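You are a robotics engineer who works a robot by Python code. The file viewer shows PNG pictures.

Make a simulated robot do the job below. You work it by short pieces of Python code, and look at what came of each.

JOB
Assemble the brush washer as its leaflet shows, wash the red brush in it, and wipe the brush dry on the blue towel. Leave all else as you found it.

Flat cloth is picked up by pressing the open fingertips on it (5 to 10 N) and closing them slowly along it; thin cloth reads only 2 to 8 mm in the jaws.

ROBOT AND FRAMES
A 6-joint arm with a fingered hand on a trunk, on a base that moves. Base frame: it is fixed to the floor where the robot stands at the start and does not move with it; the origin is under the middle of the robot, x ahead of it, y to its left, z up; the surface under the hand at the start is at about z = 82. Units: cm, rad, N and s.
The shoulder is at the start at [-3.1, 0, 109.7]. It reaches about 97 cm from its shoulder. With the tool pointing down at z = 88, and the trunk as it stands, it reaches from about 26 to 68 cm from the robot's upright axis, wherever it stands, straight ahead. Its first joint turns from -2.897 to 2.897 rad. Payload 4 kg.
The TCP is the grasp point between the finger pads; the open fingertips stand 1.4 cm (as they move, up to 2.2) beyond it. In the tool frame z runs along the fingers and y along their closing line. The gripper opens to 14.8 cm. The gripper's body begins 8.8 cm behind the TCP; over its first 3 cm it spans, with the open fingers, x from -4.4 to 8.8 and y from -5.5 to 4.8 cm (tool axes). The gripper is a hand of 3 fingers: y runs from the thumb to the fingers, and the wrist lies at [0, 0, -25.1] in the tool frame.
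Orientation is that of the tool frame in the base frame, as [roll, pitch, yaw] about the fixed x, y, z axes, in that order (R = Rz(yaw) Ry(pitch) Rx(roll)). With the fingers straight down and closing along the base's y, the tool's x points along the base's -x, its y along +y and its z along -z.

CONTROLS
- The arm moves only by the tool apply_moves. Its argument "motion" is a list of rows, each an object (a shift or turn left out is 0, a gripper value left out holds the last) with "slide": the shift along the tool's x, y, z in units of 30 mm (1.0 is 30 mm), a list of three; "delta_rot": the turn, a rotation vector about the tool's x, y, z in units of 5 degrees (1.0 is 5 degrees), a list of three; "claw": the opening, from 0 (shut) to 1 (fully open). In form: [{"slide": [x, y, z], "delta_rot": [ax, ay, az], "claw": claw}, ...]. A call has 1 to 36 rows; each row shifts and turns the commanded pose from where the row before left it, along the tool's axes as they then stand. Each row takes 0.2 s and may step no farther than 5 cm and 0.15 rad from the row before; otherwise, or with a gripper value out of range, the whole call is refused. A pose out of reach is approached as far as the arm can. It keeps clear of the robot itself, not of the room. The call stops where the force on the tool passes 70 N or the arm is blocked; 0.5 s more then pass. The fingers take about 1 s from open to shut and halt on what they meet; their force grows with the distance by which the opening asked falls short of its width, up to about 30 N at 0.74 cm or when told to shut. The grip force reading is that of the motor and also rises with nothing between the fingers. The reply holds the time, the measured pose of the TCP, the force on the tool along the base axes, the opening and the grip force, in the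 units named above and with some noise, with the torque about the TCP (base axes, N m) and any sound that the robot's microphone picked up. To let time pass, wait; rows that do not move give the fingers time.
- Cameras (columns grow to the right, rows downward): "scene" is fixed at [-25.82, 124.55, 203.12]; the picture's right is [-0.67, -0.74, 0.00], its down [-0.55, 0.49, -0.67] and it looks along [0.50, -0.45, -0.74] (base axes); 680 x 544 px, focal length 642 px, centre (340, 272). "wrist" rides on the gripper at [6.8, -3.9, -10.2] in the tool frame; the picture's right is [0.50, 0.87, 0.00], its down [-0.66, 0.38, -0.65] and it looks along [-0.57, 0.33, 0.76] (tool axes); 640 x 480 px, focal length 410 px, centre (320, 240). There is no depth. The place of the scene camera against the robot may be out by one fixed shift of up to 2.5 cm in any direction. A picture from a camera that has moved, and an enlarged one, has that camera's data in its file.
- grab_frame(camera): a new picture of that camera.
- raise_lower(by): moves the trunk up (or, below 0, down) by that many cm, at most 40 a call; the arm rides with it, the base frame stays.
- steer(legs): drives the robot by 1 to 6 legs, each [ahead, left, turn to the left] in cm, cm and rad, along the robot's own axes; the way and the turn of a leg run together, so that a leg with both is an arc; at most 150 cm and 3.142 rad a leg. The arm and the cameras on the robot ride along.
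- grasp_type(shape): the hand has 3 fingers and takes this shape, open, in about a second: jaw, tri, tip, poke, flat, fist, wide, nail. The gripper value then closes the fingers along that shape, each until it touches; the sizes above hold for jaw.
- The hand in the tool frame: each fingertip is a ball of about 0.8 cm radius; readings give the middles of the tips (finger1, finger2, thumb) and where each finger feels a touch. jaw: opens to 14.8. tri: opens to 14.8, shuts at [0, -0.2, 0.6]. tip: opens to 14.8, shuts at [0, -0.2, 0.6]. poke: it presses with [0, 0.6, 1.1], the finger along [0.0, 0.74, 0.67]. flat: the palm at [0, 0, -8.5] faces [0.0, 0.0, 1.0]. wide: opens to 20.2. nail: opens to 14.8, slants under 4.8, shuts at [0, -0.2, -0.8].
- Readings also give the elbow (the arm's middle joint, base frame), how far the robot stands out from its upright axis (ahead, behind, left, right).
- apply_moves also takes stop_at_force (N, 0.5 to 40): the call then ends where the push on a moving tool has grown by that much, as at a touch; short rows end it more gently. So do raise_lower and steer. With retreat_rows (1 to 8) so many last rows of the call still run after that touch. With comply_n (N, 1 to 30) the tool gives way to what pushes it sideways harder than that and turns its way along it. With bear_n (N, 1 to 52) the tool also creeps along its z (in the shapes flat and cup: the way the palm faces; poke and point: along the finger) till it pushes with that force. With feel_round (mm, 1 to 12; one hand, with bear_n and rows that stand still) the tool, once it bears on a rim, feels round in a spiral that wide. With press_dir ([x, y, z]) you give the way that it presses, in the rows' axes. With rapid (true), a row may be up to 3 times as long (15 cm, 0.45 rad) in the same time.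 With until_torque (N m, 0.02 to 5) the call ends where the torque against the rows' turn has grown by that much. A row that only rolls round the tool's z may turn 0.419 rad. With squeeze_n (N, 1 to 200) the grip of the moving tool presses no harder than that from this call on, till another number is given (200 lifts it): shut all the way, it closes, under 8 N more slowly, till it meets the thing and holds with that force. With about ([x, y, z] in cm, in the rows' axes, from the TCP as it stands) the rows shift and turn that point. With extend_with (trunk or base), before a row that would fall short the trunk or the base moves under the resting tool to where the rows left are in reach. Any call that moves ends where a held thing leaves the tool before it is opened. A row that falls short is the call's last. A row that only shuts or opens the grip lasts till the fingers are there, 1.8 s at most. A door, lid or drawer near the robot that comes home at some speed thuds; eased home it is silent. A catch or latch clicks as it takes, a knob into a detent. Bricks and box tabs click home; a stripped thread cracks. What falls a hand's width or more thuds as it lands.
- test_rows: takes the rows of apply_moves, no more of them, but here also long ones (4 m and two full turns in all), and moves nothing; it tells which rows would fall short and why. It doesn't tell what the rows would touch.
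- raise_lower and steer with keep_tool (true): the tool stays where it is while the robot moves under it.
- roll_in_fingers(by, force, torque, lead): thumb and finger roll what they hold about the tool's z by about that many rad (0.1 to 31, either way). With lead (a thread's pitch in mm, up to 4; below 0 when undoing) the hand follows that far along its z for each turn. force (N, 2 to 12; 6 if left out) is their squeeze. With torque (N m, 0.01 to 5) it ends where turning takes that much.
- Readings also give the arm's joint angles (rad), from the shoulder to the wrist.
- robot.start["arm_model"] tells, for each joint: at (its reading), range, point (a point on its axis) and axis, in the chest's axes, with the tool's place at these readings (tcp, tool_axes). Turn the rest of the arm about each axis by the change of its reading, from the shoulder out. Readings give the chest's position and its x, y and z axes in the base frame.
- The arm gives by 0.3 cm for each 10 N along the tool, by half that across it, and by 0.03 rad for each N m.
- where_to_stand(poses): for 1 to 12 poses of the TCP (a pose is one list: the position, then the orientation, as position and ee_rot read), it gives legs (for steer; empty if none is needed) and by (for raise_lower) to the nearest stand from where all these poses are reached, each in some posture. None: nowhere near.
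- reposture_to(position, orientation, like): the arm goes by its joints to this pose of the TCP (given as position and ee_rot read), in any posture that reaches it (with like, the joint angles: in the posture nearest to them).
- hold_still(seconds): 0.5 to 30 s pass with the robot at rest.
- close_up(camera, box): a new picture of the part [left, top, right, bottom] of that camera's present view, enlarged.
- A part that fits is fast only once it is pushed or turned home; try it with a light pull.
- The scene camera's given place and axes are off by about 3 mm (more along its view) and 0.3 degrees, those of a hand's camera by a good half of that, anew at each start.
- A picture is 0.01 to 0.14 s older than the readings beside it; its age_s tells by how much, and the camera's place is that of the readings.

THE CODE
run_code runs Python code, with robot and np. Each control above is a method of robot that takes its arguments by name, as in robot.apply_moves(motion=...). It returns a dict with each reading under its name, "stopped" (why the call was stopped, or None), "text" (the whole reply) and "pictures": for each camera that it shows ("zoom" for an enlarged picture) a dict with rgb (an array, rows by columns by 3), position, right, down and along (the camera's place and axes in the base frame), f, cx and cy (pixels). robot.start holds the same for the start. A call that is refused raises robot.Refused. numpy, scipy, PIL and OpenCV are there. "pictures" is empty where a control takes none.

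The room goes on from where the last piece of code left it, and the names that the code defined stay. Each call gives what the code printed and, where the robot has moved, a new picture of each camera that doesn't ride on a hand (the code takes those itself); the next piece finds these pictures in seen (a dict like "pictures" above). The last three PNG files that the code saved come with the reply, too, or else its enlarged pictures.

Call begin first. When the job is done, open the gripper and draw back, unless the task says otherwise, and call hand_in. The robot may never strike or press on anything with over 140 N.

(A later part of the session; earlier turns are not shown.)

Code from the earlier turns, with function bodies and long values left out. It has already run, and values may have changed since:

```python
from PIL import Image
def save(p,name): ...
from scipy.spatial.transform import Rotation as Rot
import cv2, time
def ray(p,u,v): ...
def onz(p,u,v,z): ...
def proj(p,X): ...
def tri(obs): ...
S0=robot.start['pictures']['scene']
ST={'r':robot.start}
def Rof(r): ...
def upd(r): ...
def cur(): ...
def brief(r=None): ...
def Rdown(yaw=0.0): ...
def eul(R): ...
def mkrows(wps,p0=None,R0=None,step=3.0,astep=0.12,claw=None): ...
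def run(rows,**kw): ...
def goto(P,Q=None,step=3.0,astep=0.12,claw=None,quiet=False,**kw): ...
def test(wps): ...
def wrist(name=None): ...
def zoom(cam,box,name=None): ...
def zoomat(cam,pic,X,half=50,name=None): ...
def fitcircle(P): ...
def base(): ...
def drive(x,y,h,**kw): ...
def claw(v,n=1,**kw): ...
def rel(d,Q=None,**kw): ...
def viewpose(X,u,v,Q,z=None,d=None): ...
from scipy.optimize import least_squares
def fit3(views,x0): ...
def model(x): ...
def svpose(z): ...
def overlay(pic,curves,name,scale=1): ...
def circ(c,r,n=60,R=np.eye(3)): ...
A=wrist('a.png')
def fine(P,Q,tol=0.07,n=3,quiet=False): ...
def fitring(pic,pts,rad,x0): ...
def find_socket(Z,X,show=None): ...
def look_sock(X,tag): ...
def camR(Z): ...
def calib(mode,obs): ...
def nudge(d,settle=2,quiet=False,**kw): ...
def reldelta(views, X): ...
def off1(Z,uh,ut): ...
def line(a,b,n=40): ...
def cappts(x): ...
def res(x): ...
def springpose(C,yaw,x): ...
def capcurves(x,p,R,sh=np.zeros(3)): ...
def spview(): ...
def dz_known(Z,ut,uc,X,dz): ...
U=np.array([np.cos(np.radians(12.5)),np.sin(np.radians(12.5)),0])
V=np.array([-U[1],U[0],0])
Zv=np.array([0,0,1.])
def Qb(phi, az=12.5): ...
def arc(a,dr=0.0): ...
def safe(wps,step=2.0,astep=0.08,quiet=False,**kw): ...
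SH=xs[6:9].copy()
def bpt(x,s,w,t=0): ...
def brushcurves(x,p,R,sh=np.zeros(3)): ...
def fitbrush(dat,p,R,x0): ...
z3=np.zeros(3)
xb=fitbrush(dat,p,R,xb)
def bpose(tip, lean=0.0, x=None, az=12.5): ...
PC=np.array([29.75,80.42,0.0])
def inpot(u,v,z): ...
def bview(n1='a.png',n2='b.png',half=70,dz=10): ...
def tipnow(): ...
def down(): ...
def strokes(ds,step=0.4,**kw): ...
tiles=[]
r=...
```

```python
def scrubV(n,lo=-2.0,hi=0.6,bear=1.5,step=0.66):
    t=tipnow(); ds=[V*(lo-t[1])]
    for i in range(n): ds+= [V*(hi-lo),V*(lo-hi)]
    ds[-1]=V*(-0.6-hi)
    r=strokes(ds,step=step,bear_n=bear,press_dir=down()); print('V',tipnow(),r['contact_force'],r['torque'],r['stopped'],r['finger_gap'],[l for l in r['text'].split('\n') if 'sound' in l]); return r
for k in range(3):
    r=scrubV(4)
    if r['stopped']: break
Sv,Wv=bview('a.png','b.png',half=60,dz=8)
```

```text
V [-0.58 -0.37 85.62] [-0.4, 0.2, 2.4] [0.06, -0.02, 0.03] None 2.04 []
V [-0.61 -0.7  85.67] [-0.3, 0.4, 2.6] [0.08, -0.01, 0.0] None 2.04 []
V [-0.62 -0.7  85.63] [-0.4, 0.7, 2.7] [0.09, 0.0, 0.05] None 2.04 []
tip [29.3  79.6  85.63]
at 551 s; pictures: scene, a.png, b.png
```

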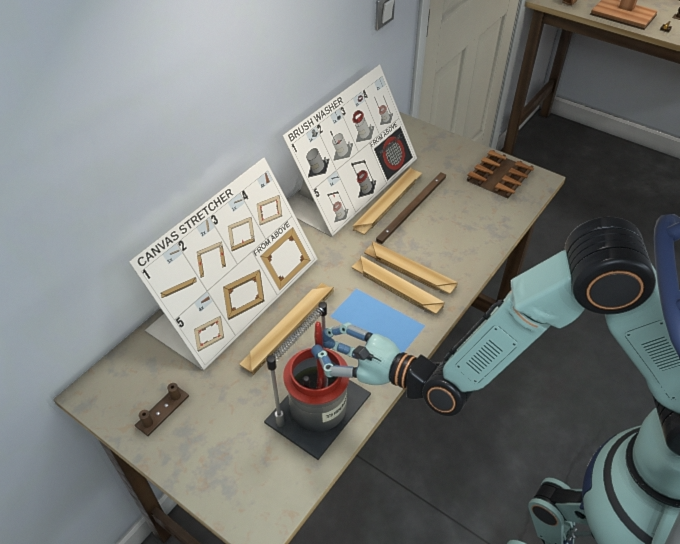

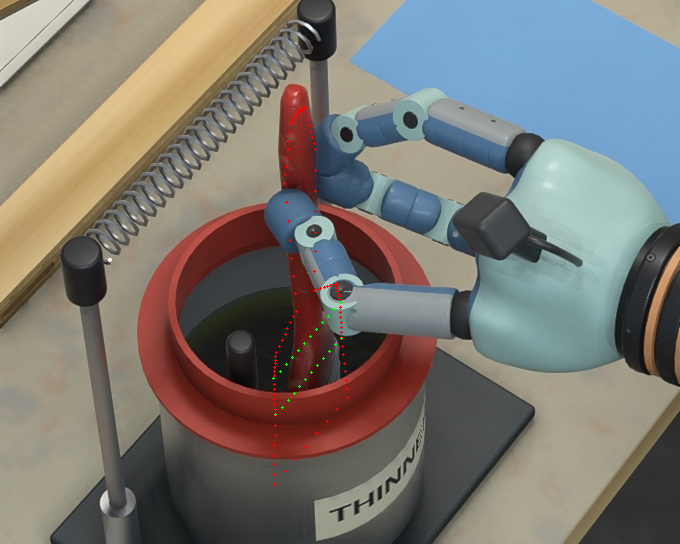

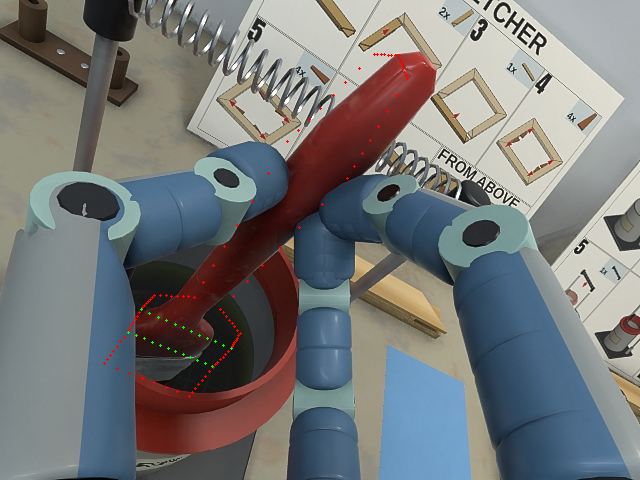

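```python
print(ST['r']['fingertips'],ST['r'].get('touch'))
r=rel([0,0,0.6],step=0.2); r=upd(robot.hold_still(seconds=1.5)); print(r['fingertips'],r.get('touch'),r['mean force'],r['grip_force'])
p,R=cur(); Wv=wrist('a.png'); Sv=zoomat('scene',S0,p-[0,0,5],42,'b.png'); Zv_=zoom('wrist',[100,240,320,440],'c.png')
```

```text
[[0.22, 0.69, 0.39], [-0.85, 0.47, 0.37], [-0.02, -2.08, 0.42]] [None, None, [-0.04, -1.67, 0.65]]
t 552.2 pos [28.89, 78.52, 106.21] rot [2.984, -1.408, 0.473] F [0.1, -0.4, -0.4] T [0.01, 0.0, 0.0] gap 2.04 grip 24.2 stop None
[[0.22, 0.69, 0.39], [-0.8, 0.58, 0.42], [0.03, -2.0, 0.39]] [None, None, [0.0, -1.68, 0.61]] [-0.1, 0.01, -0.37] 24.2
at 554 s; pictures: scene, a.png, b.png, c.png
```

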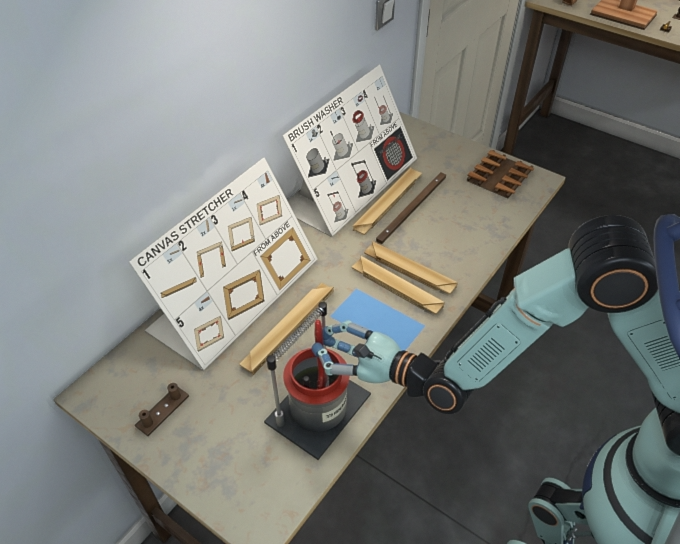

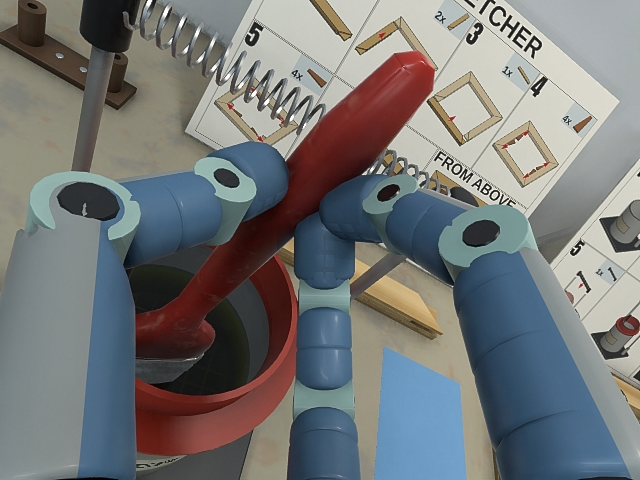

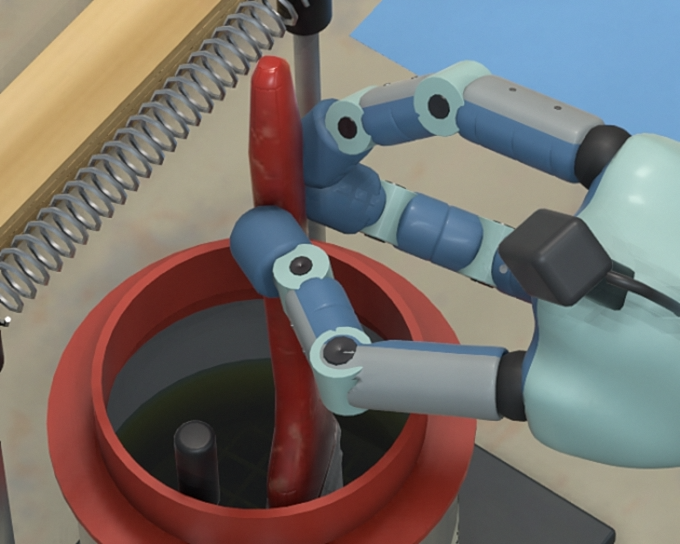

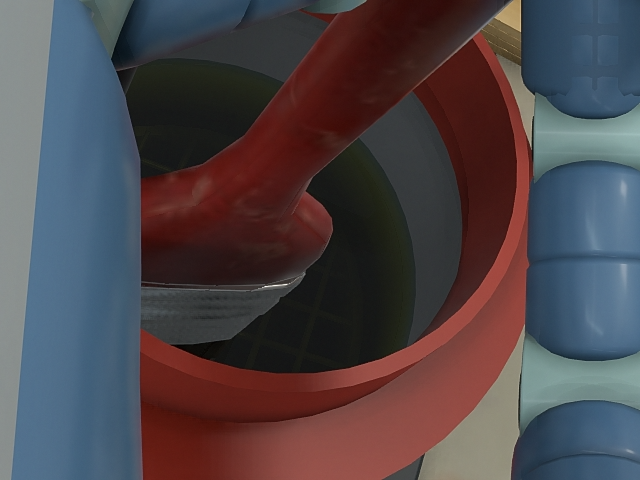

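```python
dat=[(Sv,SH,(25,0),(271,62),4),(Sv,SH,(8.4,-2.45),(288,505),10),(Sv,SH,(8.4,2.45),(325,415),10),(Sv,SH,(11.5,0),(295,388),10),
     (Wv,z3,(25,0),(418,64),5),(Zv_,z3,(8.4,2.45),(298,262),10),(Zv_,z3,(11.5,0),(275,160),10),(Zv_,z3,(5.5,2.5),(232,322),15)]
xb0=xb.copy(); xb=fitbrush(dat,p,R,xb); print(tipnow())
overlay(Sv,brushcurves(xb,p,R,SH),'a.png'); overlay(Wv,brushcurves(xb,p,R),'b.png')
```

```text
[-0.21 -0.68  0.86] [13.2   3.26  8.57] [-0.11  0.52 -1.02  2.11  0.45 -0.49  0.32  0.9   0.88 -0.67  0.84 -0.23
 -1.26  0.67  1.08 -0.55 -0.43  1.11  0.86]
[-3.12  1.36 86.52]
at 554 s; pictures: a.png, b.png
```

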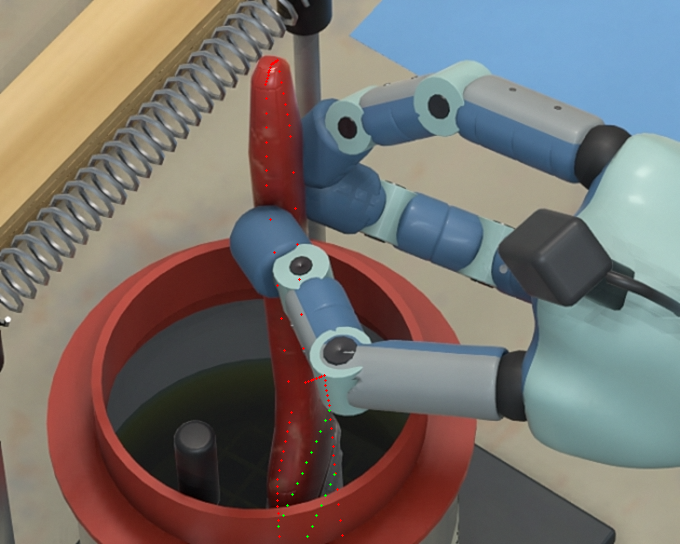

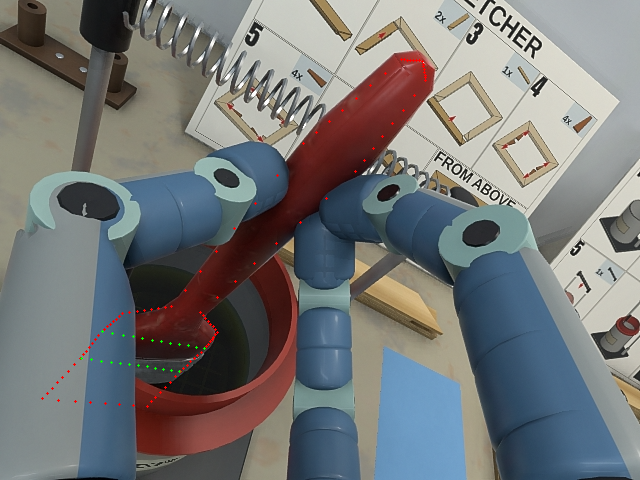

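```python
def bpose2(tip,axis=np.array([0,0,1.]),R0=None):
    R0=cur()[1] if R0 is None else R0
    a=R0@Rot.from_rotvec(xb[3:6]).as_matrix()[:,0]; axis=np.array(axis,float)/np.linalg.norm(axis)
    c=np.cross(a,axis); ang=np.arctan2(np.linalg.norm(c),a@axis)
    Q=Rot.from_rotvec(c/(np.linalg.norm(c)+1e-12)*ang).as_matrix()@R0
    return np.array(tip,float)-Q@bpt(xb,0,0),Q
r=safe([bpose2(inpot(-0.8,-0.5,87.2))],step=0.3,astep=0.02,stop_at_force=3); print(tipnow())
if not r['stopped']:
    r=safe([bpose2(inpot(-0.9,-0.6,91))],step=0.5,stop_at_force=3); upd(robot.hold_still(seconds=3))
    r=safe([bpose2(inpot(-0.9,-0.6,99))],step=0.6,stop_at_force=3); upd(robot.hold_still(seconds=1))
Sv,Wv=bview('a.png','b.png',half=75,dz=12); zoomat('scene',S0,inpot(-0.9,-0.6,101),30,'c.png')
```

```text
t 555.9 pos [28.47, 78.71, 107.16] rot [1.819, -1.41, 1.628] F [0.1, -0.4, 0.0] T [-0.01, 0.01, -0.01] gap 2.04 grip 24.1 stop None
[-0.532, 0.447, 0.0, 2.187, 0.469, -1.229, 1.176]
[-0.84 -0.7  87.21]
t 557.9 pos [28.39, 78.8, 110.89] rot [1.821, -1.408, 1.626] F [-0.4, 0.1, -0.5] T [-0.02, 0.01, -0.03] gap 2.04 grip 24.0 stop None
[-0.545, 0.353, 0.0, 2.187, 0.499, -1.147, 1.124]
t 564.6 pos [28.47, 78.84, 119.01] rot [1.822, -1.411, 1.622] F [-0.2, 0.4, -1.4] T [-0.05, -0.01, 0.0] gap 2.04 grip 24.3 stop None
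[-0.562, 0.175, 0.0, 2.142, 0.585, -0.962, 0.981]
tip [29.09 79.67 99.04]
at 566 s; pictures: scene, a.png, b.png, c.png
```

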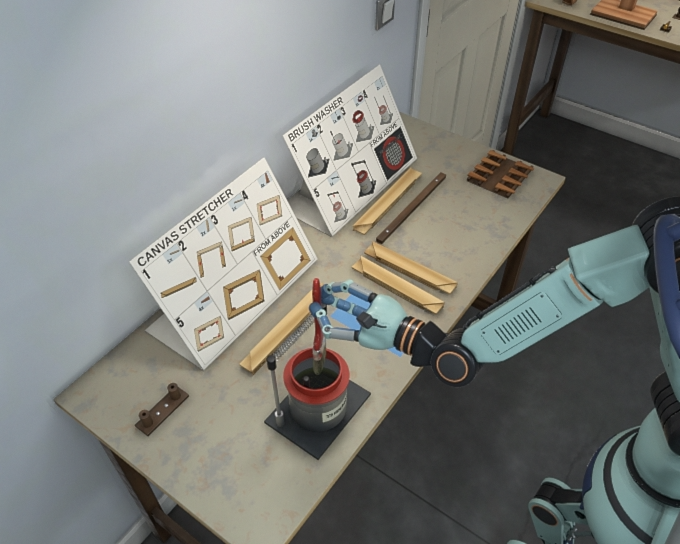

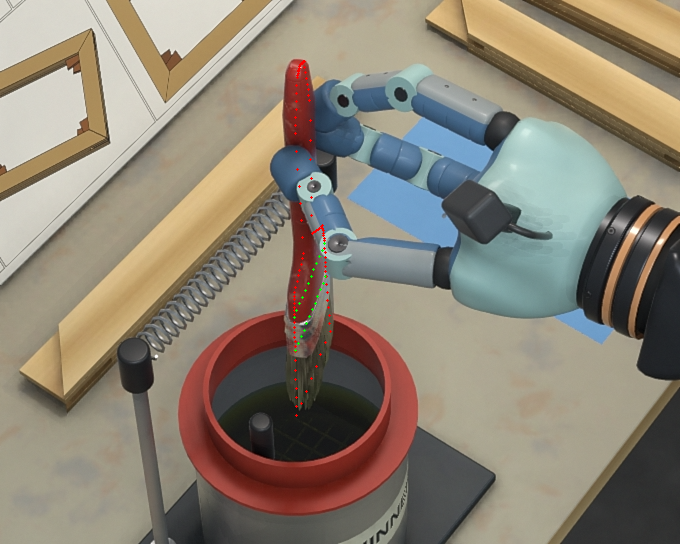

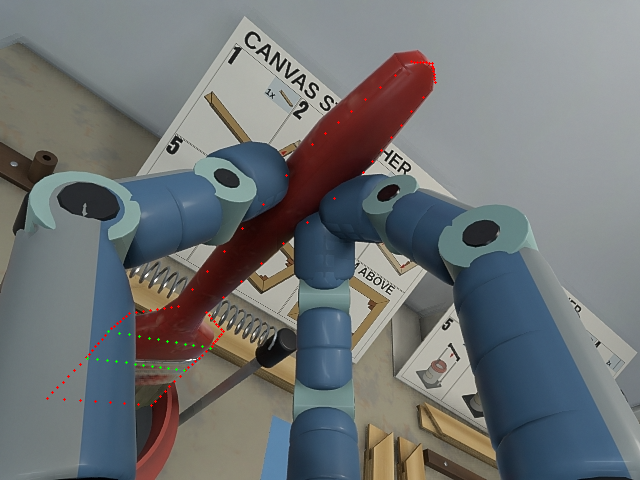

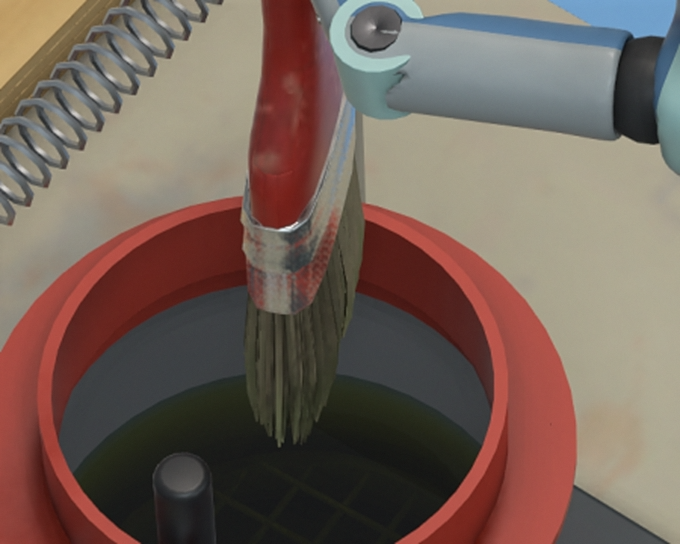

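```python
R0=Rot.from_euler('z',np.radians(-22)).as_matrix()@cur()[1]
r=safe([bpose2(inpot(-0.9,-0.6,100),R0=R0)],step=0.6,astep=0.04); upd(robot.hold_still(seconds=1))
zoomat('scene',S0,inpot(-0.9,-0.6,102),26,'a.png'); zoom('wrist',[100,290,260,410],'b.png')
Sv,Wv=bview('c.png','d.png',half=75,dz=12)
import os; os.remove('d.png')
```

```text
t 568.0 pos [28.07, 78.96, 119.98] rot [1.815, -1.417, 1.243] F [0.0, -0.1, -1.3] T [-0.04, -0.01, 0.0] gap 2.0 grip 24.3 stop None
[-0.742, 0.304, 0.0, 1.92, 1.141, -1.234, 0.653]
tip [ 29.01  79.67 100.02]
at 569 s; pictures: scene, a.png, b.png, c.png
```

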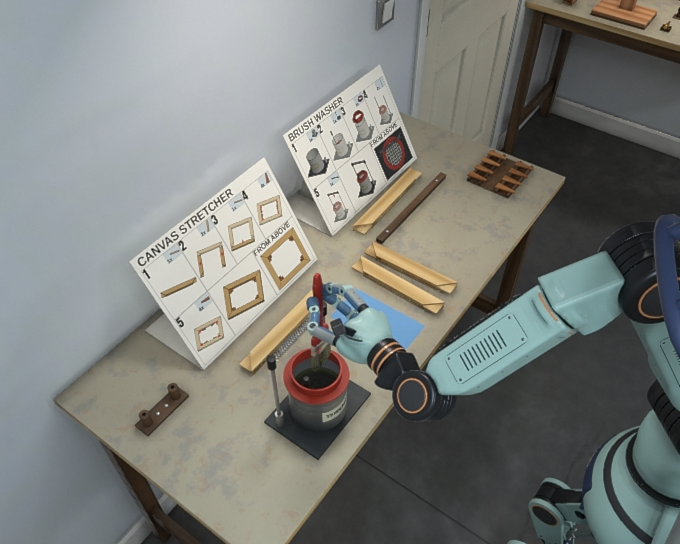

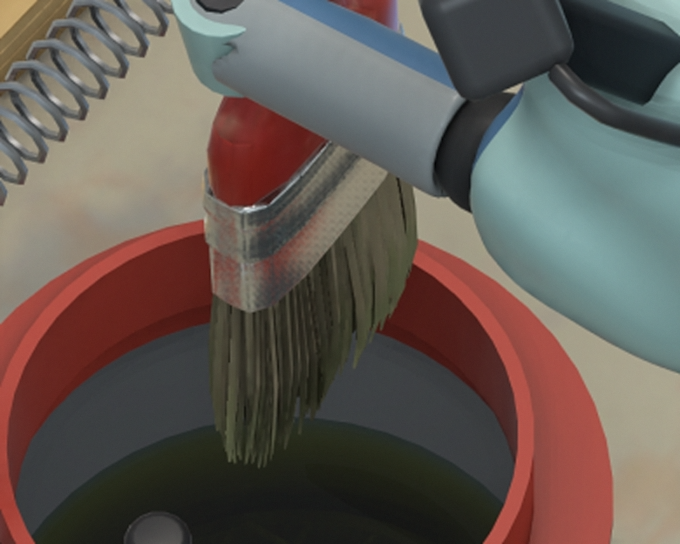

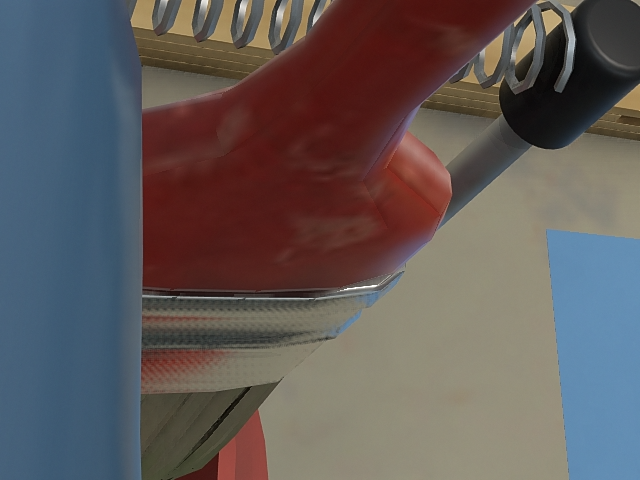

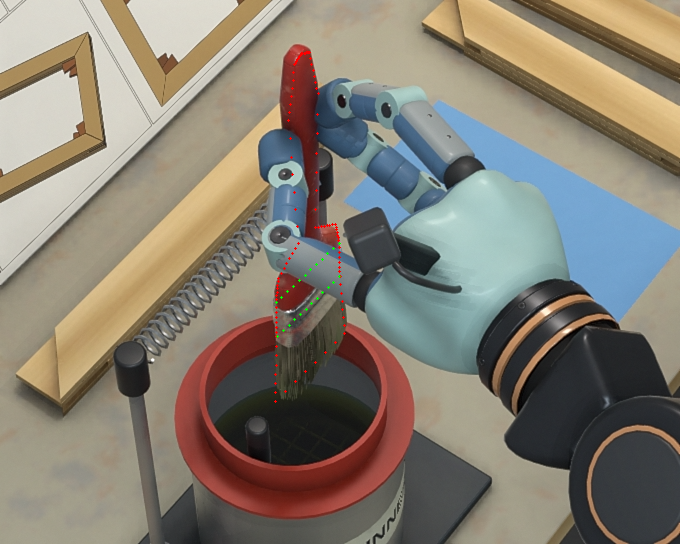

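```python
Pcmp,Qcmp=cur(); C1=zoomat('scene',S0,inpot(-0.9,-0.6,102),26)
R0=Rot.from_euler('z',np.radians(8)).as_matrix()@cur()[1]
r=safe([bpose2(inpot(-0.7,-0.6,99),R0=R0)],step=0.6,astep=0.04)
r=safe([bpose2(inpot(-0.7,-0.6,86.6))],step=0.5,stop_at_force=3); print(tipnow())
if not r['stopped']:
    r=safe([bpose2(inpot(-0.7,-0.6,84.8))],step=0.1,stop_at_force=2); print(tipnow()); zg=tipnow()[2]
    nudge([0,0,0.6])
    # swish to and fro just above the grid
    for k in range(3):
        r=strokes([U*-1.7]+[U*3.6,U*-3.6]*4+[U*1.7],step=0.95); print(tipnow(),r['contact_force'],r['stopped'],r['finger_gap'])
        if r['stopped']: break
Sv,Wv=bview('a.png','b.png',half=60,dz=8)
```

```text
t 570.1 pos [28.34, 79.01, 118.88] rot [1.832, -1.408, 1.371] F [-0.3, -1.0, -0.5] T [0.02, 0.01, -0.01] gap 2.0 grip 23.9 stop None
[-0.688, 0.262, 0.0, 2.018, 0.967, -1.129, 0.759]
t 575.6 pos [28.45, 79.03, 106.47] rot [1.806, -1.415, 1.394] F [0.0, 0.4, -1.5] T [0.0, 0.02, 0.0] gap 2.0 grip 24.1 stop None
[-0.66, 0.525, 0.0, 2.058, 0.848, -1.307, 1.031]
[-0.56 -0.52 86.52]
t 579.0 pos [28.39, 79.14, 105.49] rot [1.802, -1.415, 1.397] F [1.1, -0.3, 0.2] T [0.02, -0.01, 0.03] gap 1.99 grip 23.7 stop stopped in row 15: the force on the tool changed by as much as was asked; the commanded pose now lies on the row's line, as far along as the tool got
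[-0.658, 0.553, 0.0, 2.053, 0.843, -1.321, 1.049]
[-0.59 -0.41 85.54]
t 579.9 pos [28.51, 79.18, 106.12] rot [1.811, -1.414, 1.389] F [0.0, -0.2, -0.9] T [-0.01, 0.01, 0.06] gap 1.99 grip 23.7 stop None
[-0.41 -0.48 86.09] [0.2, 0.2, -0.8] None 1.99
[-0.44 -0.37 86.02] [-1.0, -0.1, -0.7] None 1.99
[-0.68 -0.61 86.19] [-0.3, -0.2, -0.5] None 1.98
tip [29.22 79.68 86.19]
at 603 s; pictures: scene, a.png, b.png
```

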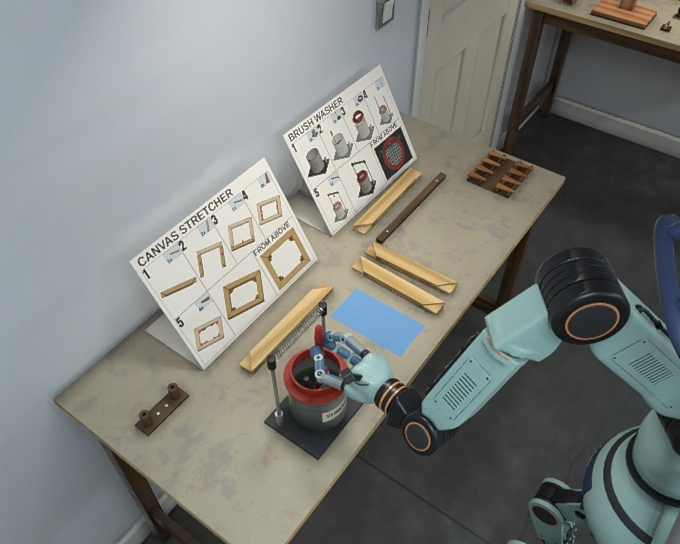

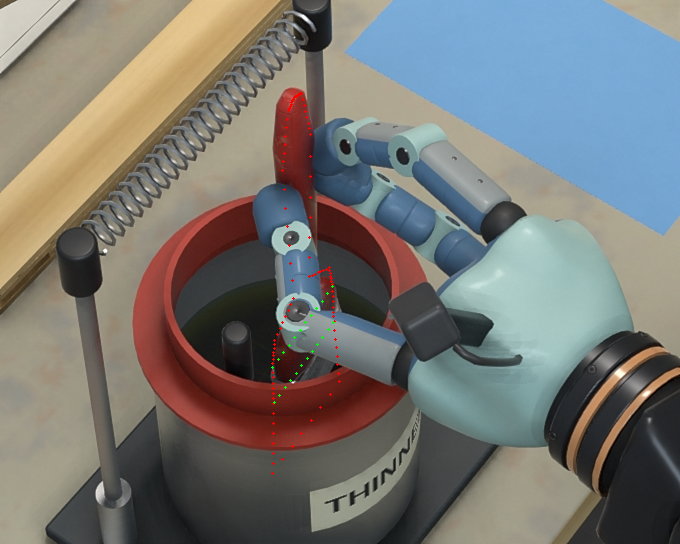

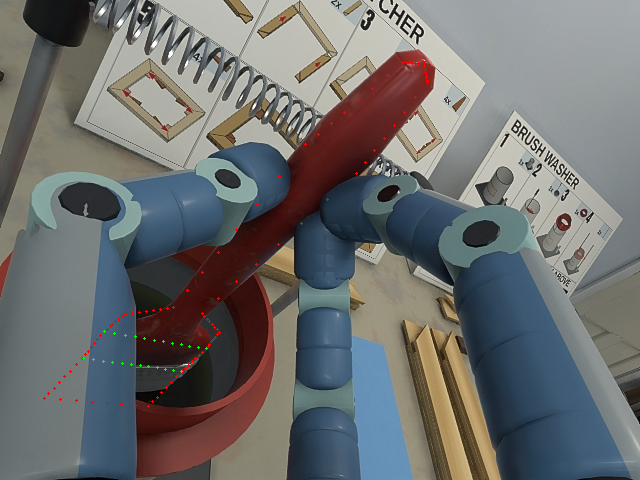

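```python
r=safe([bpose2(inpot(-0.6,-0.55,84.9))],step=0.08,stop_at_force=1.6); print(tipnow())
r=strokes([V*-1.2]+[V*2.2,V*-2.2]*3+[V*1.2],step=0.55); print(tipnow(),r['contact_force'],r['stopped'],r['finger_gap'])
nudge([0,0,1.0]); upd(robot.hold_still(seconds=1)); print(ST['r']['fingertips'],ST['r'].get('touch'))
Sv,Wv=bview('a.png','b.png',half=60,dz=8)
```

```text
t 605.5 pos [28.57, 79.22, 105.59] rot [1.805, -1.417, 1.396] F [0.7, -0.1, 0.2] T [0.0, 0.02, 0.02] gap 1.98 grip 23.7 stop stopped in row 11: the force on the tool changed by as much as was asked; the commanded pose now lies on the row's line, as far along as the tool got
[-0.658, 0.555, 0.0, 2.047, 0.845, -1.319, 1.045]
[-0.39 -0.33 85.65]
[-0.59 -0.28 85.48] [0.3, -0.1, -0.6] None 1.96
t 613.0 pos [28.48, 79.29, 106.53] rot [1.84, -1.412, 1.363] F [0.2, 0.3, -1.1] T [0.0, 0.0, 0.0] gap 1.96 grip 24.1 stop None
[[0.12, 0.82, 0.4], [-0.76, 0.63, 0.45], [0.04, -1.99, 0.4]] [None, None, [-0.14, -1.54, 0.43]]
tip [29.23 79.98 86.56]
at 614 s; pictures: scene, a.png, b.png
```

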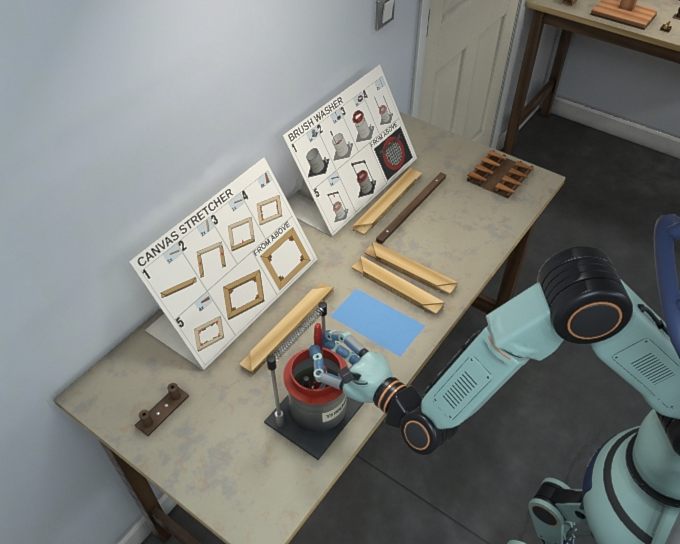

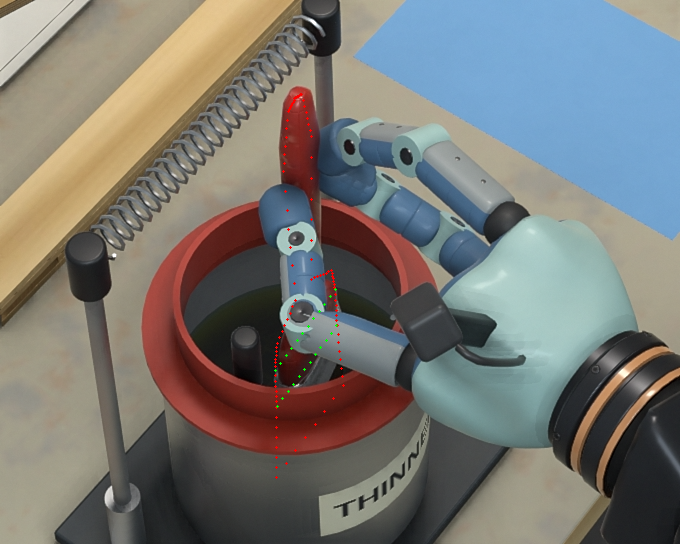

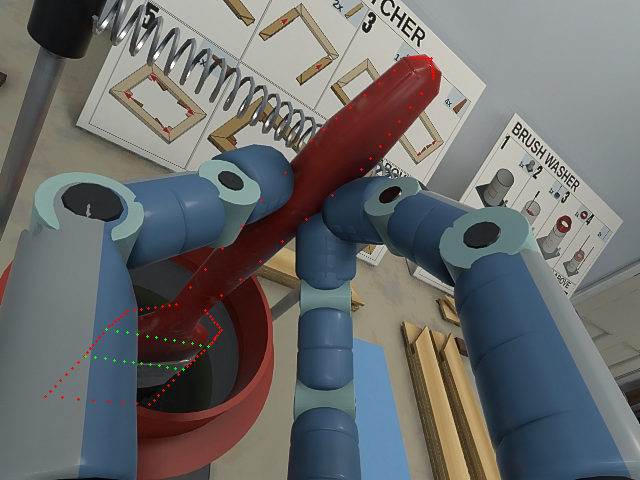

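```python
r=safe([bpose2(inpot(-0.5,-0.6,91))],step=0.5,stop_at_force=3); upd(robot.hold_still(seconds=12))
r=safe([bpose2(inpot(-0.6,-0.6,99))],step=0.6,stop_at_force=3)
r=safe([(Pcmp,Qcmp)],step=0.6,astep=0.04); upd(robot.hold_still(seconds=3)); print(ST['r']['fingertips'],ST['r'].get('touch'),ST['r']['mean force'])
C2=zoomat('scene',S0,inpot(-0.9,-0.6,102),26)
Image.fromarray(np.hstack([C1['rgb'][:,150:500],C2['rgb'][:,150:500]])).save('c.png')
Sv,Wv=bview('a.png','b.png',half=75,dz=12)
```

```text
t 616.3 pos [28.44, 79.07, 110.96] rot [1.84, -1.411, 1.363] F [0.4, -0.8, -0.8] T [-0.02, 0.0, 0.01] gap 1.96 grip 24.2 stop None
[-0.665, 0.422, 0.0, 2.056, 0.881, -1.236, 0.941]
t 632.0 pos [28.44, 79.17, 119.07] rot [1.815, -1.418, 1.387] F [0.2, 0.4, -0.6] T [-0.05, 0.02, -0.02] gap 1.96 grip 24.2 stop None
[-0.686, 0.264, 0.0, 2.014, 0.962, -1.131, 0.768]
t 633.2 pos [28.15, 78.93, 119.72] rot [1.791, -1.413, 1.269] F [0.2, 0.0, -0.6] T [-0.03, 0.0, -0.01] gap 1.96 grip 24.4 stop None
[-0.74, 0.307, 0.0, 1.925, 1.136, -1.239, 0.658]
[[0.24, 0.78, 0.37], [-0.76, 0.63, 0.45], [0.04, -1.99, 0.4]] [None, None, [-0.07, -1.51, 0.54]] [0.03, 0.06, -0.63]
tip [29.14 79.5  99.78]
at 636 s; pictures: scene, c.png, a.png, b.png
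```

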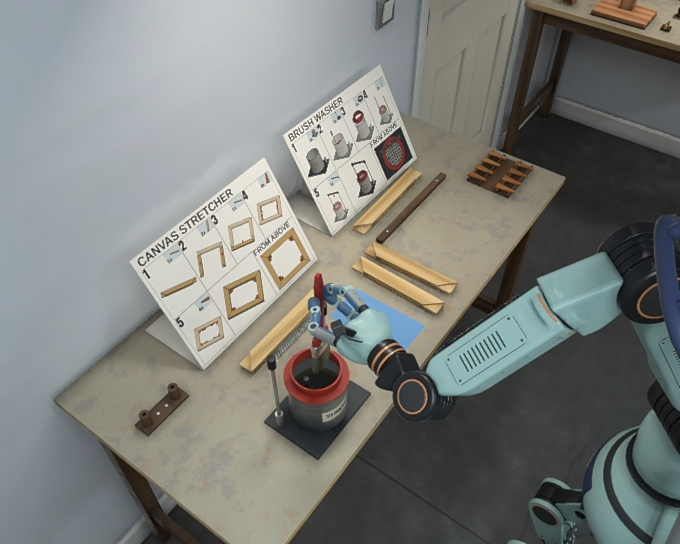

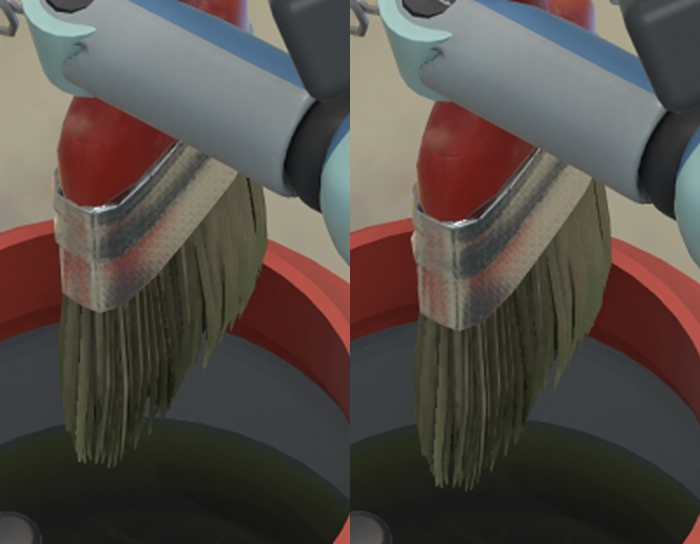

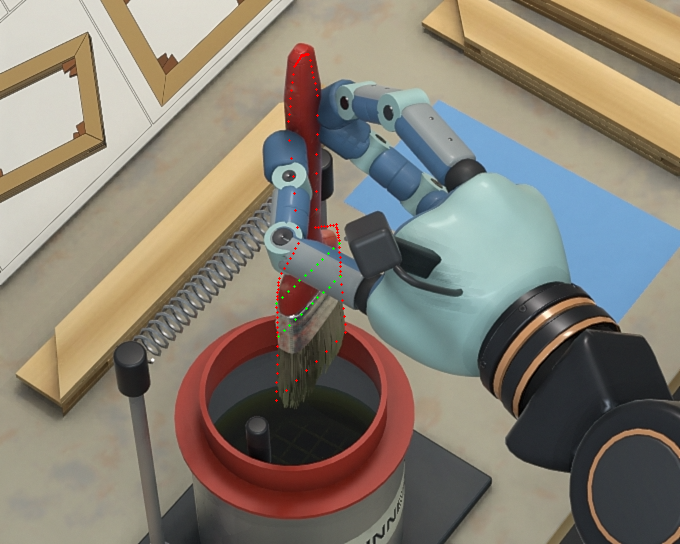

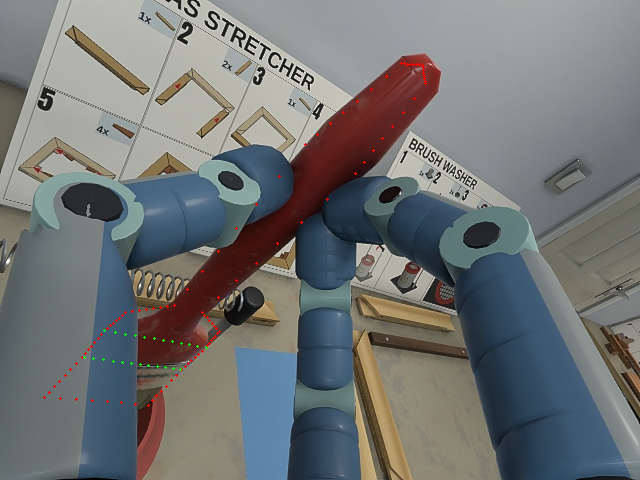

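```python
def uv_(X): X=np.array(X,float); return np.array([(X-PC)@U,(X-PC)@V,X[2]])
print('towel',[uv_(onz(A if False else S0,u,v,82+SH[2])-SH) for u,v in [(332,316),(356,290),(424,326),(400,356)]])
print('bar left',[uv_(onz(S0,u,v,83+SH[2])-SH) for u,v in [(240,365),(252,373),(333,288),(323,284)]])
print('bars right',[uv_(onz(S0,u,v,83+SH[2])-SH) for u,v in [(351,266),(363,257),(444,303),(437,313)]])
print('leaflets',[uv_(onz(S0,u,v,82+SH[2])-SH) for u,v in [(318,260),(333,236),(203,370)]])
print('edge',uv_(onz(S0,440,340,82+SH[2])-SH),'base',uv_(np.r_[base()[:2],0]))
TW0=zoom('scene',[315,255,455,365],'a.png')
```

```text
towel [array([ 12.55, -22.39,  82.  ]), array([ 12.55, -32.54,  82.  ]), array([ -7.  , -32.69,  82.  ]), array([ -6.94, -22.06,  82.  ])]
bar left [array([20.61,  1.55, 83.  ]), array([17.03,  1.59, 83.  ]), array([ 17.09, -29.04,  83.  ]), array([ 19.89, -28.65,  83.  ])]
bars right [array([ 17.72, -37.73,  83.  ]), array([ 17.02, -42.15,  83.  ]), array([ -7.67, -40.87,  83.  ]), array([ -7.84, -37.17,  83.  ])]
leaflets [array([ 26.44, -35.23,  82.  ]), array([ 28.5 , -44.69,  82.  ]), array([27.01,  6.97, 82.  ])]
edge [-12.13 -31.33  82.  ] base [-57.87 -23.24   0.  ]
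at 636 s; pictures: a.png
```

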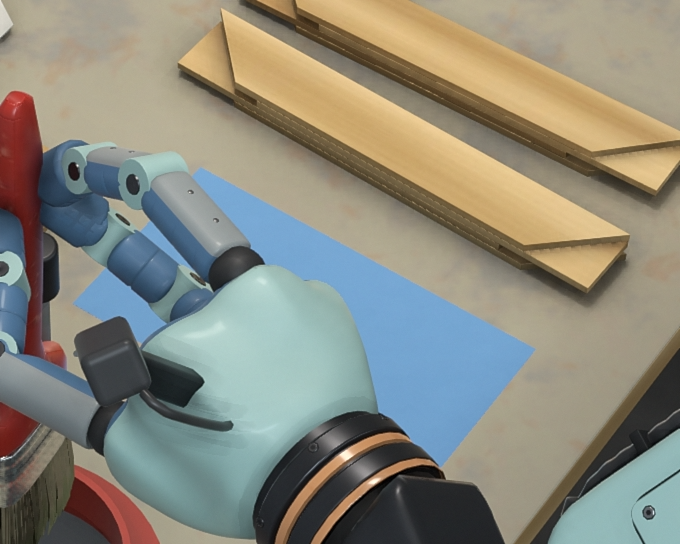

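```python
p,R=cur()
dat=[(Sv,SH,(25,0),(302,47),3),(C2,SH,(8.4,-2.45),(247,218),8),(C2,SH,(5.5,-2.5),(252,320),8),(C2,SH,(0,-2.85),(252,490),10),(C2,SH,(0,2.85),(402,318),15),(C2,SH,(5.5,2.5),(392,165),15),
     (Wv,z3,(25,0),(422,69),5),(Wv,z3,(8.4,2.45),(203,352),4),(Wv,z3,(11.5,0),(188,312),5)]
xb=fitbrush(dat,p,R,xb); print(tipnow())
upd(robot.hold_still(seconds=10))
Rin=Qb(86,9)
wps=[bpose2(inpot(-1,-0.6,102)),bpose2(inpot(-5,-4,102),R0=Rin),bpose2(inpot(-4,-20,101),R0=Rin),bpose2(inpot(2,-26.5,92),R0=Rin)]
r=safe(wps,step=1.2,astep=0.04); upd(robot.hold_still(seconds=0.6))
Sv,Wv=bview('a.png','b.png',half=75,dz=12)
```

```text
[-0.24 -0.6   0.84] [21.27  1.23  9.83] [-0.34  1.27 -0.49 -0.56 -0.46 -0.28 -0.19  2.59  1.03 -1.14  0.54 -2.49
  0.52 -0.55 -0.71 -0.29 -0.75  0.82 -0.48  1.68  0.78]
[-1.67 -0.25 99.79]
t 653.1 pos [36.49, 54.09, 111.96] rot [1.503, -1.398, 1.787] F [-0.5, 0.2, -1.0] T [0.02, 0.02, 0.0] gap 1.96 grip 24.0 stop None
[0.049, 0.293, 0.0, 2.281, 0.019, -1.169, 1.398]
tip [37.21 54.73 92.05]
at 654 s; pictures: scene, a.png, b.png
```

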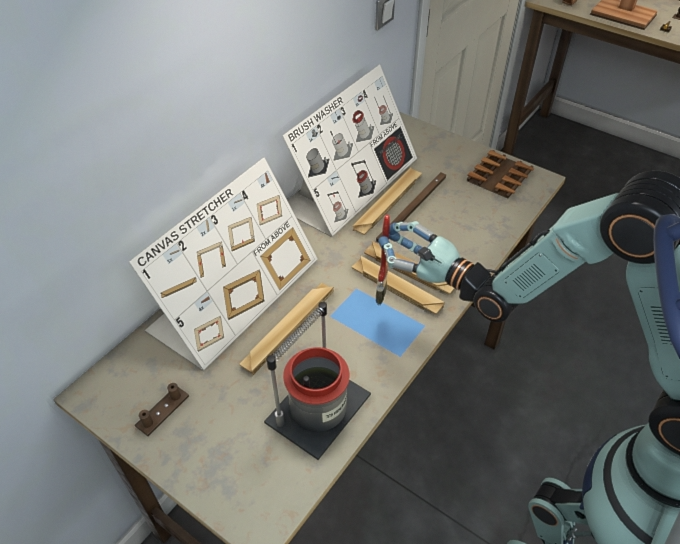

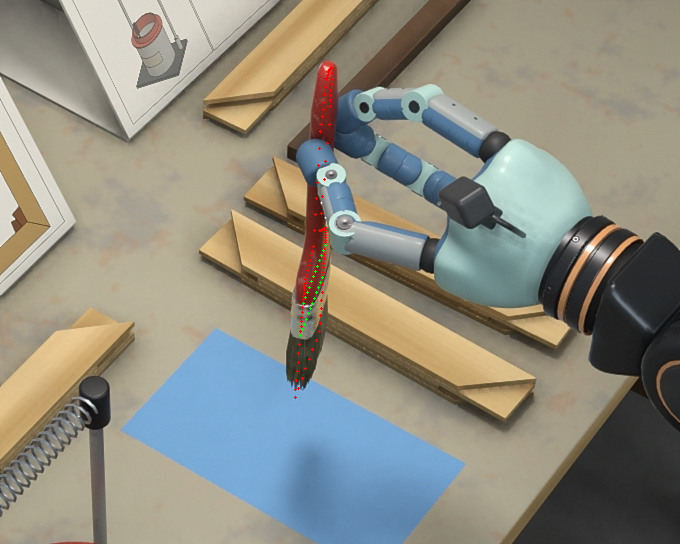

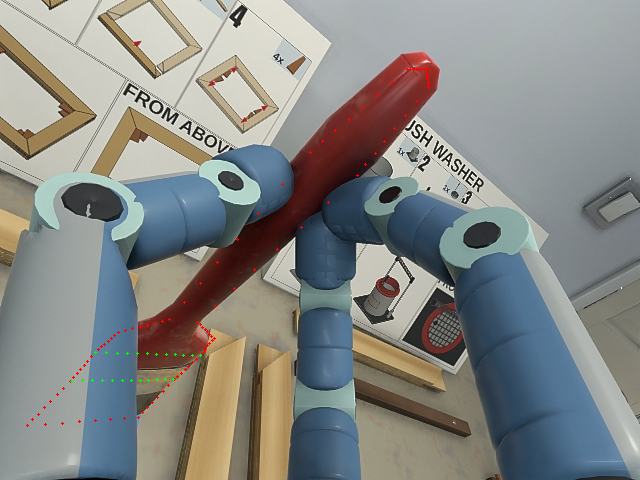

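```python
AM=robot.start['arm_model']
def fk(q,r=None):
    r=r or ST['r']; Rr=np.eye(3); t=np.zeros(3)
    for i in range(7):
        ax=np.array(AM['axis'][i]); 
        if np.linalg.norm(ax)<0.5: continue
        Ri=Rot.from_rotvec(ax/np.linalg.norm(ax)*(q[i]-AM['at'][i])).as_matrix(); pt=np.array(AM['point'][i])
        t=t+Rr@(pt-Ri@pt); Rr=Rr@Ri
    C=np.array(r['chest axes']).T
    return np.array(r['chest position'])+C@(Rr@np.array(AM['tcp'])+t), C@Rr@np.array(AM['tool_axes']).T
q0=np.array(ST['r']['joint angles']); print(fk(q0)[0],cur()[0],np.degrees(Rot.from_matrix(fk(q0)[1].T@cur()[1]).magnitude()))
def ik(P,Q,qi):
    def res(x):
        p,R=fk(np.r_[x[:2],0,x[2:]]); return np.r_[p-P,30*Rot.from_matrix(Q.T@R).as_rotvec()]
    s=least_squares(res,np.r_[qi[:2],qi[3:]]); return np.r_[s.x[:2],0,s.x[2:]],s.cost
def axis_e(e,h=0):
    d=np.cos(np.radians(h))*U+np.sin(np.radians(h))*V
    return d*np.cos(np.radians(e))+Zv*np.sin(np.radians(e))
P1_,Q1_=bpose2(inpot(-2,-26.5,87),axis_e(38,-5),R0=Qb(38,9))
q1,c=ik(P1_,Q1_,np.array([0.05,0.6,0,1.2,0,0.5,1.5])); print(P1_,q1,c)
for t in np.linspace(0,1,8):
    p,R=fk(q0+(q1-q0)*t); print(uv_(p),uv_(p+R@bpt(xb,0,0)),uv_(p+R@bpt(xb,25,0)))
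```

```text
[ 36.51  54.03 112.08] [ 36.45  54.1  111.98] 0.15941552531675904
[48.67 55.54 99.92] [0.06 0.57 0.   1.43 0.04 0.32 1.38] 4.4561651509291745e-24
[  0.89 -27.23 112.08] [  1.8  -26.77  92.15] [  1.75 -26.74 117.15]
[  4.38 -27.6  109.56] [  2.71 -26.94  89.69] [  5.9  -27.15 114.48]
[  7.29 -27.9  107.23] [  3.06 -27.03  87.75] [  9.43 -27.52 111.92]
[  9.6  -28.14 105.15] [  2.9  -27.04  86.38] [ 12.33 -27.81 109.52]
[ 11.33 -28.31 103.33] [  2.27 -26.98  85.6 ] [ 14.6  -28.04 107.33]
[ 12.47 -28.41 101.84] [  1.2  -26.86  85.44] [ 16.23 -28.18 105.38]
[ 13.05 -28.43 100.69] [ -0.24 -26.69  85.91] [ 17.23 -28.24 103.72]
[ 13.09 -28.38  99.92] [ -2.  -26.5  87. ] [ 17.63 -28.22 102.39]
at 654 s; pictures: none, as the robot has not moved
```

```python
r=upd(robot.reposture_to(position=[float(x) for x in P1_],orientation=eul(Q1_),like=[float(x) for x in q1])); brief(); print(r['joint angles'],r['fingertips'],r.get('touch'))
r=rel([0,0,-2.5],step=0.8); print(tipnow())
r=rel([0,0,-2.3],step=0.3,stop_at_force=1.8); print(tipnow())
r=upd(robot.hold_still(seconds=1.0)); print(r['mean force'],r['torque'],r['fingertips'],r.get('touch'))
p,R=cur(); Sv=zoom('scene',[310,245,450,365]); Wv=wrist(); overlay(Sv,brushcurves(xb,p,R,SH),'a.png'); overlay(Wv,brushcurves(xb,p,R),'b.png')
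```

```text
t 655.8 pos [48.67, 55.62, 99.89] rot [3.022, -0.668, 0.345] F [0.0, 0.5, -0.5] T [-0.01, -0.03, -0.02] gap 1.96 grip 24.3 stop None
[0.065, 0.565, 0.0, 1.435, 0.033, 0.309, 1.393] [[0.14, 0.8, 0.38], [-0.76, 0.63, 0.45], [0.03, -1.93, 0.3]] [None, None, [-0.07, -1.51, 0.53]]
t 656.8 pos [48.63, 55.59, 97.4] rot [3.025, -0.671, 0.345] F [0.0, 0.2, -0.8] T [-0.02, -0.06, 0.0] gap 1.96 grip 24.0 stop None
[ -1.95 -26.37  84.39]
t 658.9 pos [48.65, 55.64, 95.15] rot [3.021, -0.67, 0.345] F [0.2, 0.6, 0.2] T [-0.01, 0.06, 0.01] gap 1.97 grip 24.1 stop None
[ -1.92 -26.33  82.15]
[0.27, -0.07, 0.27] [-0.04, 0.05, 0.01] [[0.15, 0.81, 0.44], [-0.76, 0.63, 0.45], [0.03, -1.93, 0.3]] [None, None, [-0.05, -1.53, 0.45]]
at 660 s; pictures: scene, a.png, b.png
```

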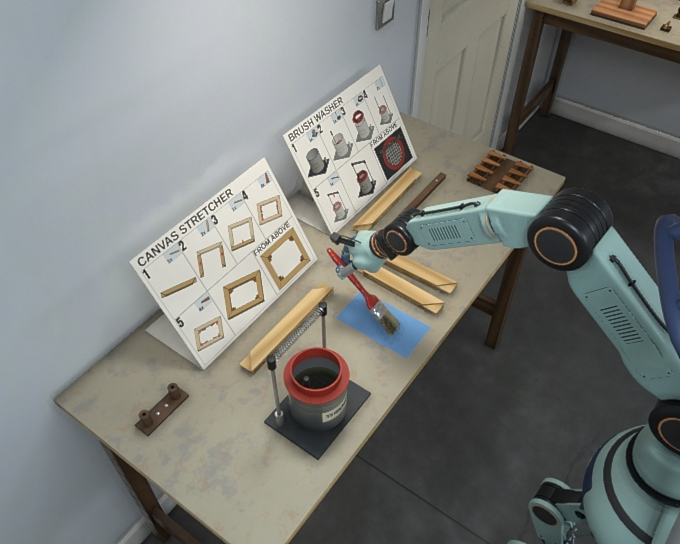

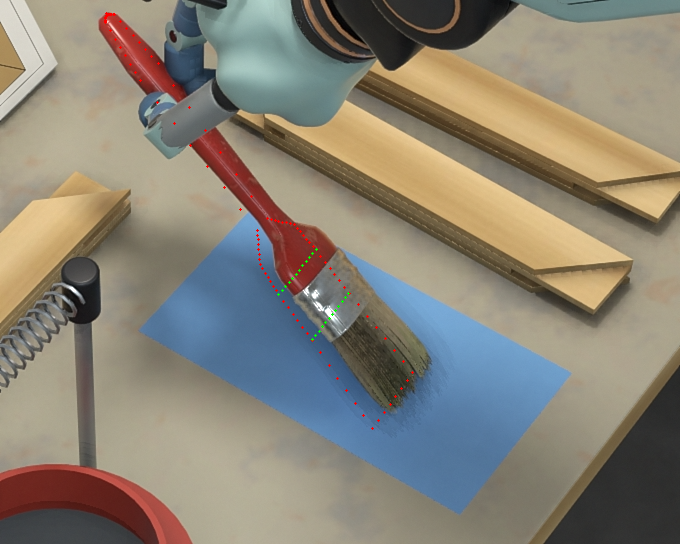

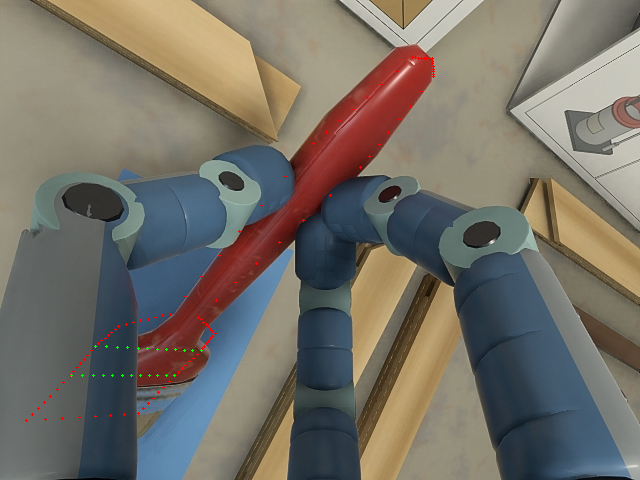

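```python
def towel(pic=None,show=None):
    Z=pic or zoom('scene',[305,265,455,385]); im=Z['rgb'].astype(int)
    m=((im[...,2]-im[...,0]>45)&(im[...,2]>120)&(im[...,2]-im[...,1]>22)).astype(np.uint8)
    m=cv2.morphologyEx(m,cv2.MORPH_OPEN,np.ones((3,3),np.uint8))
    n,lab,st,_=cv2.connectedComponentsWithStats(m); k=1+np.argmax(st[1:,4]); ys,xs_=np.nonzero(lab==k)
    hull=cv2.convexHull(np.c_[xs_,ys].astype(np.int32))[:,0]
    P=np.array([uv_(onz(Z,u,v,82.1+SH[2])-SH)[:2] for u,v in hull],np.float32)
    (c,wh,ang)=cv2.minAreaRect(P)
    if wh[0]<wh[1]: wh=wh[::-1]; ang+=90
    ang=(ang+90)%180-90
    if show: save(Z,show)
    return np.round(c,2),np.round(wh,2),round(ang,1)
print('start',towel(S0)); print('now',towel(show='a.png'))
print([uv_(onz(Sv,u,v,82.5+SH[2])-SH) for u,v in [(390,410),(430,368)]])
zoom('scene',[365,305,415,345],'b.png')
```

```text
start (array([  2.94, -27.4 ]), array([19.81, 10.89]), -0.3)
now (array([  1.47, -27.81]), array([19.98, 11.02]), -0.3)
[array([ -2.31, -25.45,  82.5 ]), array([ -2.54, -28.96,  82.5 ])]
at 660 s; pictures: a.png, b.png
```

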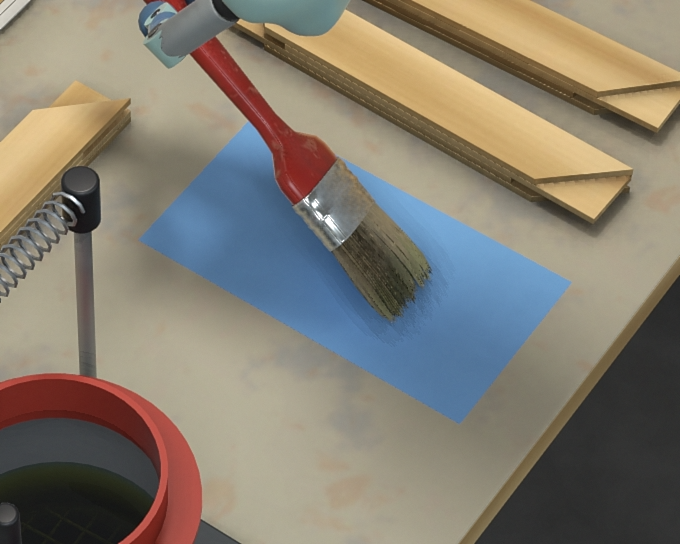

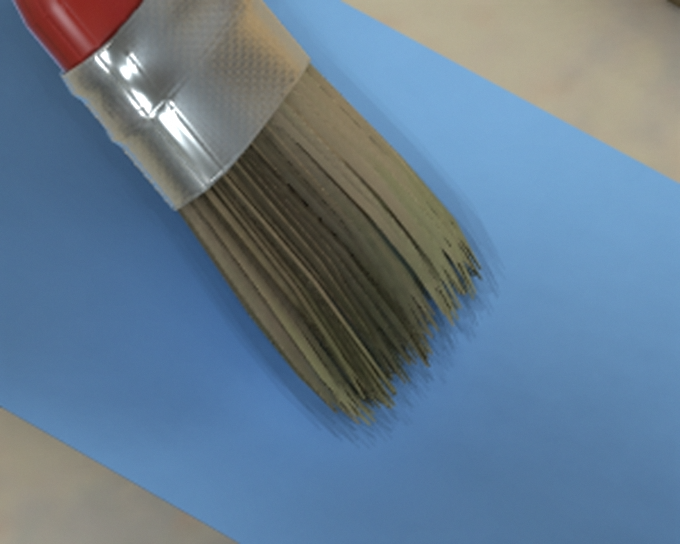

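```python
r=strokes([U*3.0],step=0.5); r=upd(robot.hold_still(seconds=1.0)); print(tipnow(),r['mean force'],r['torque'],r['fingertips'])
print(towel(show='a.png')); zoom('scene',[355,300,405,340],'b.png'); wrist('c.png')
```

```text
[  1.   -26.42  82.16] [-0.14, -0.12, 0.02] [-0.03, 0.07, 0.05] [[0.15, 0.81, 0.44], [-0.76, 0.63, 0.45], [0.03, -1.93, 0.3]]
(array([  2.28, -27.89]), array([19.98, 11.  ]), 1.8)
at 663 s; pictures: scene, a.png, b.png, c.png
```

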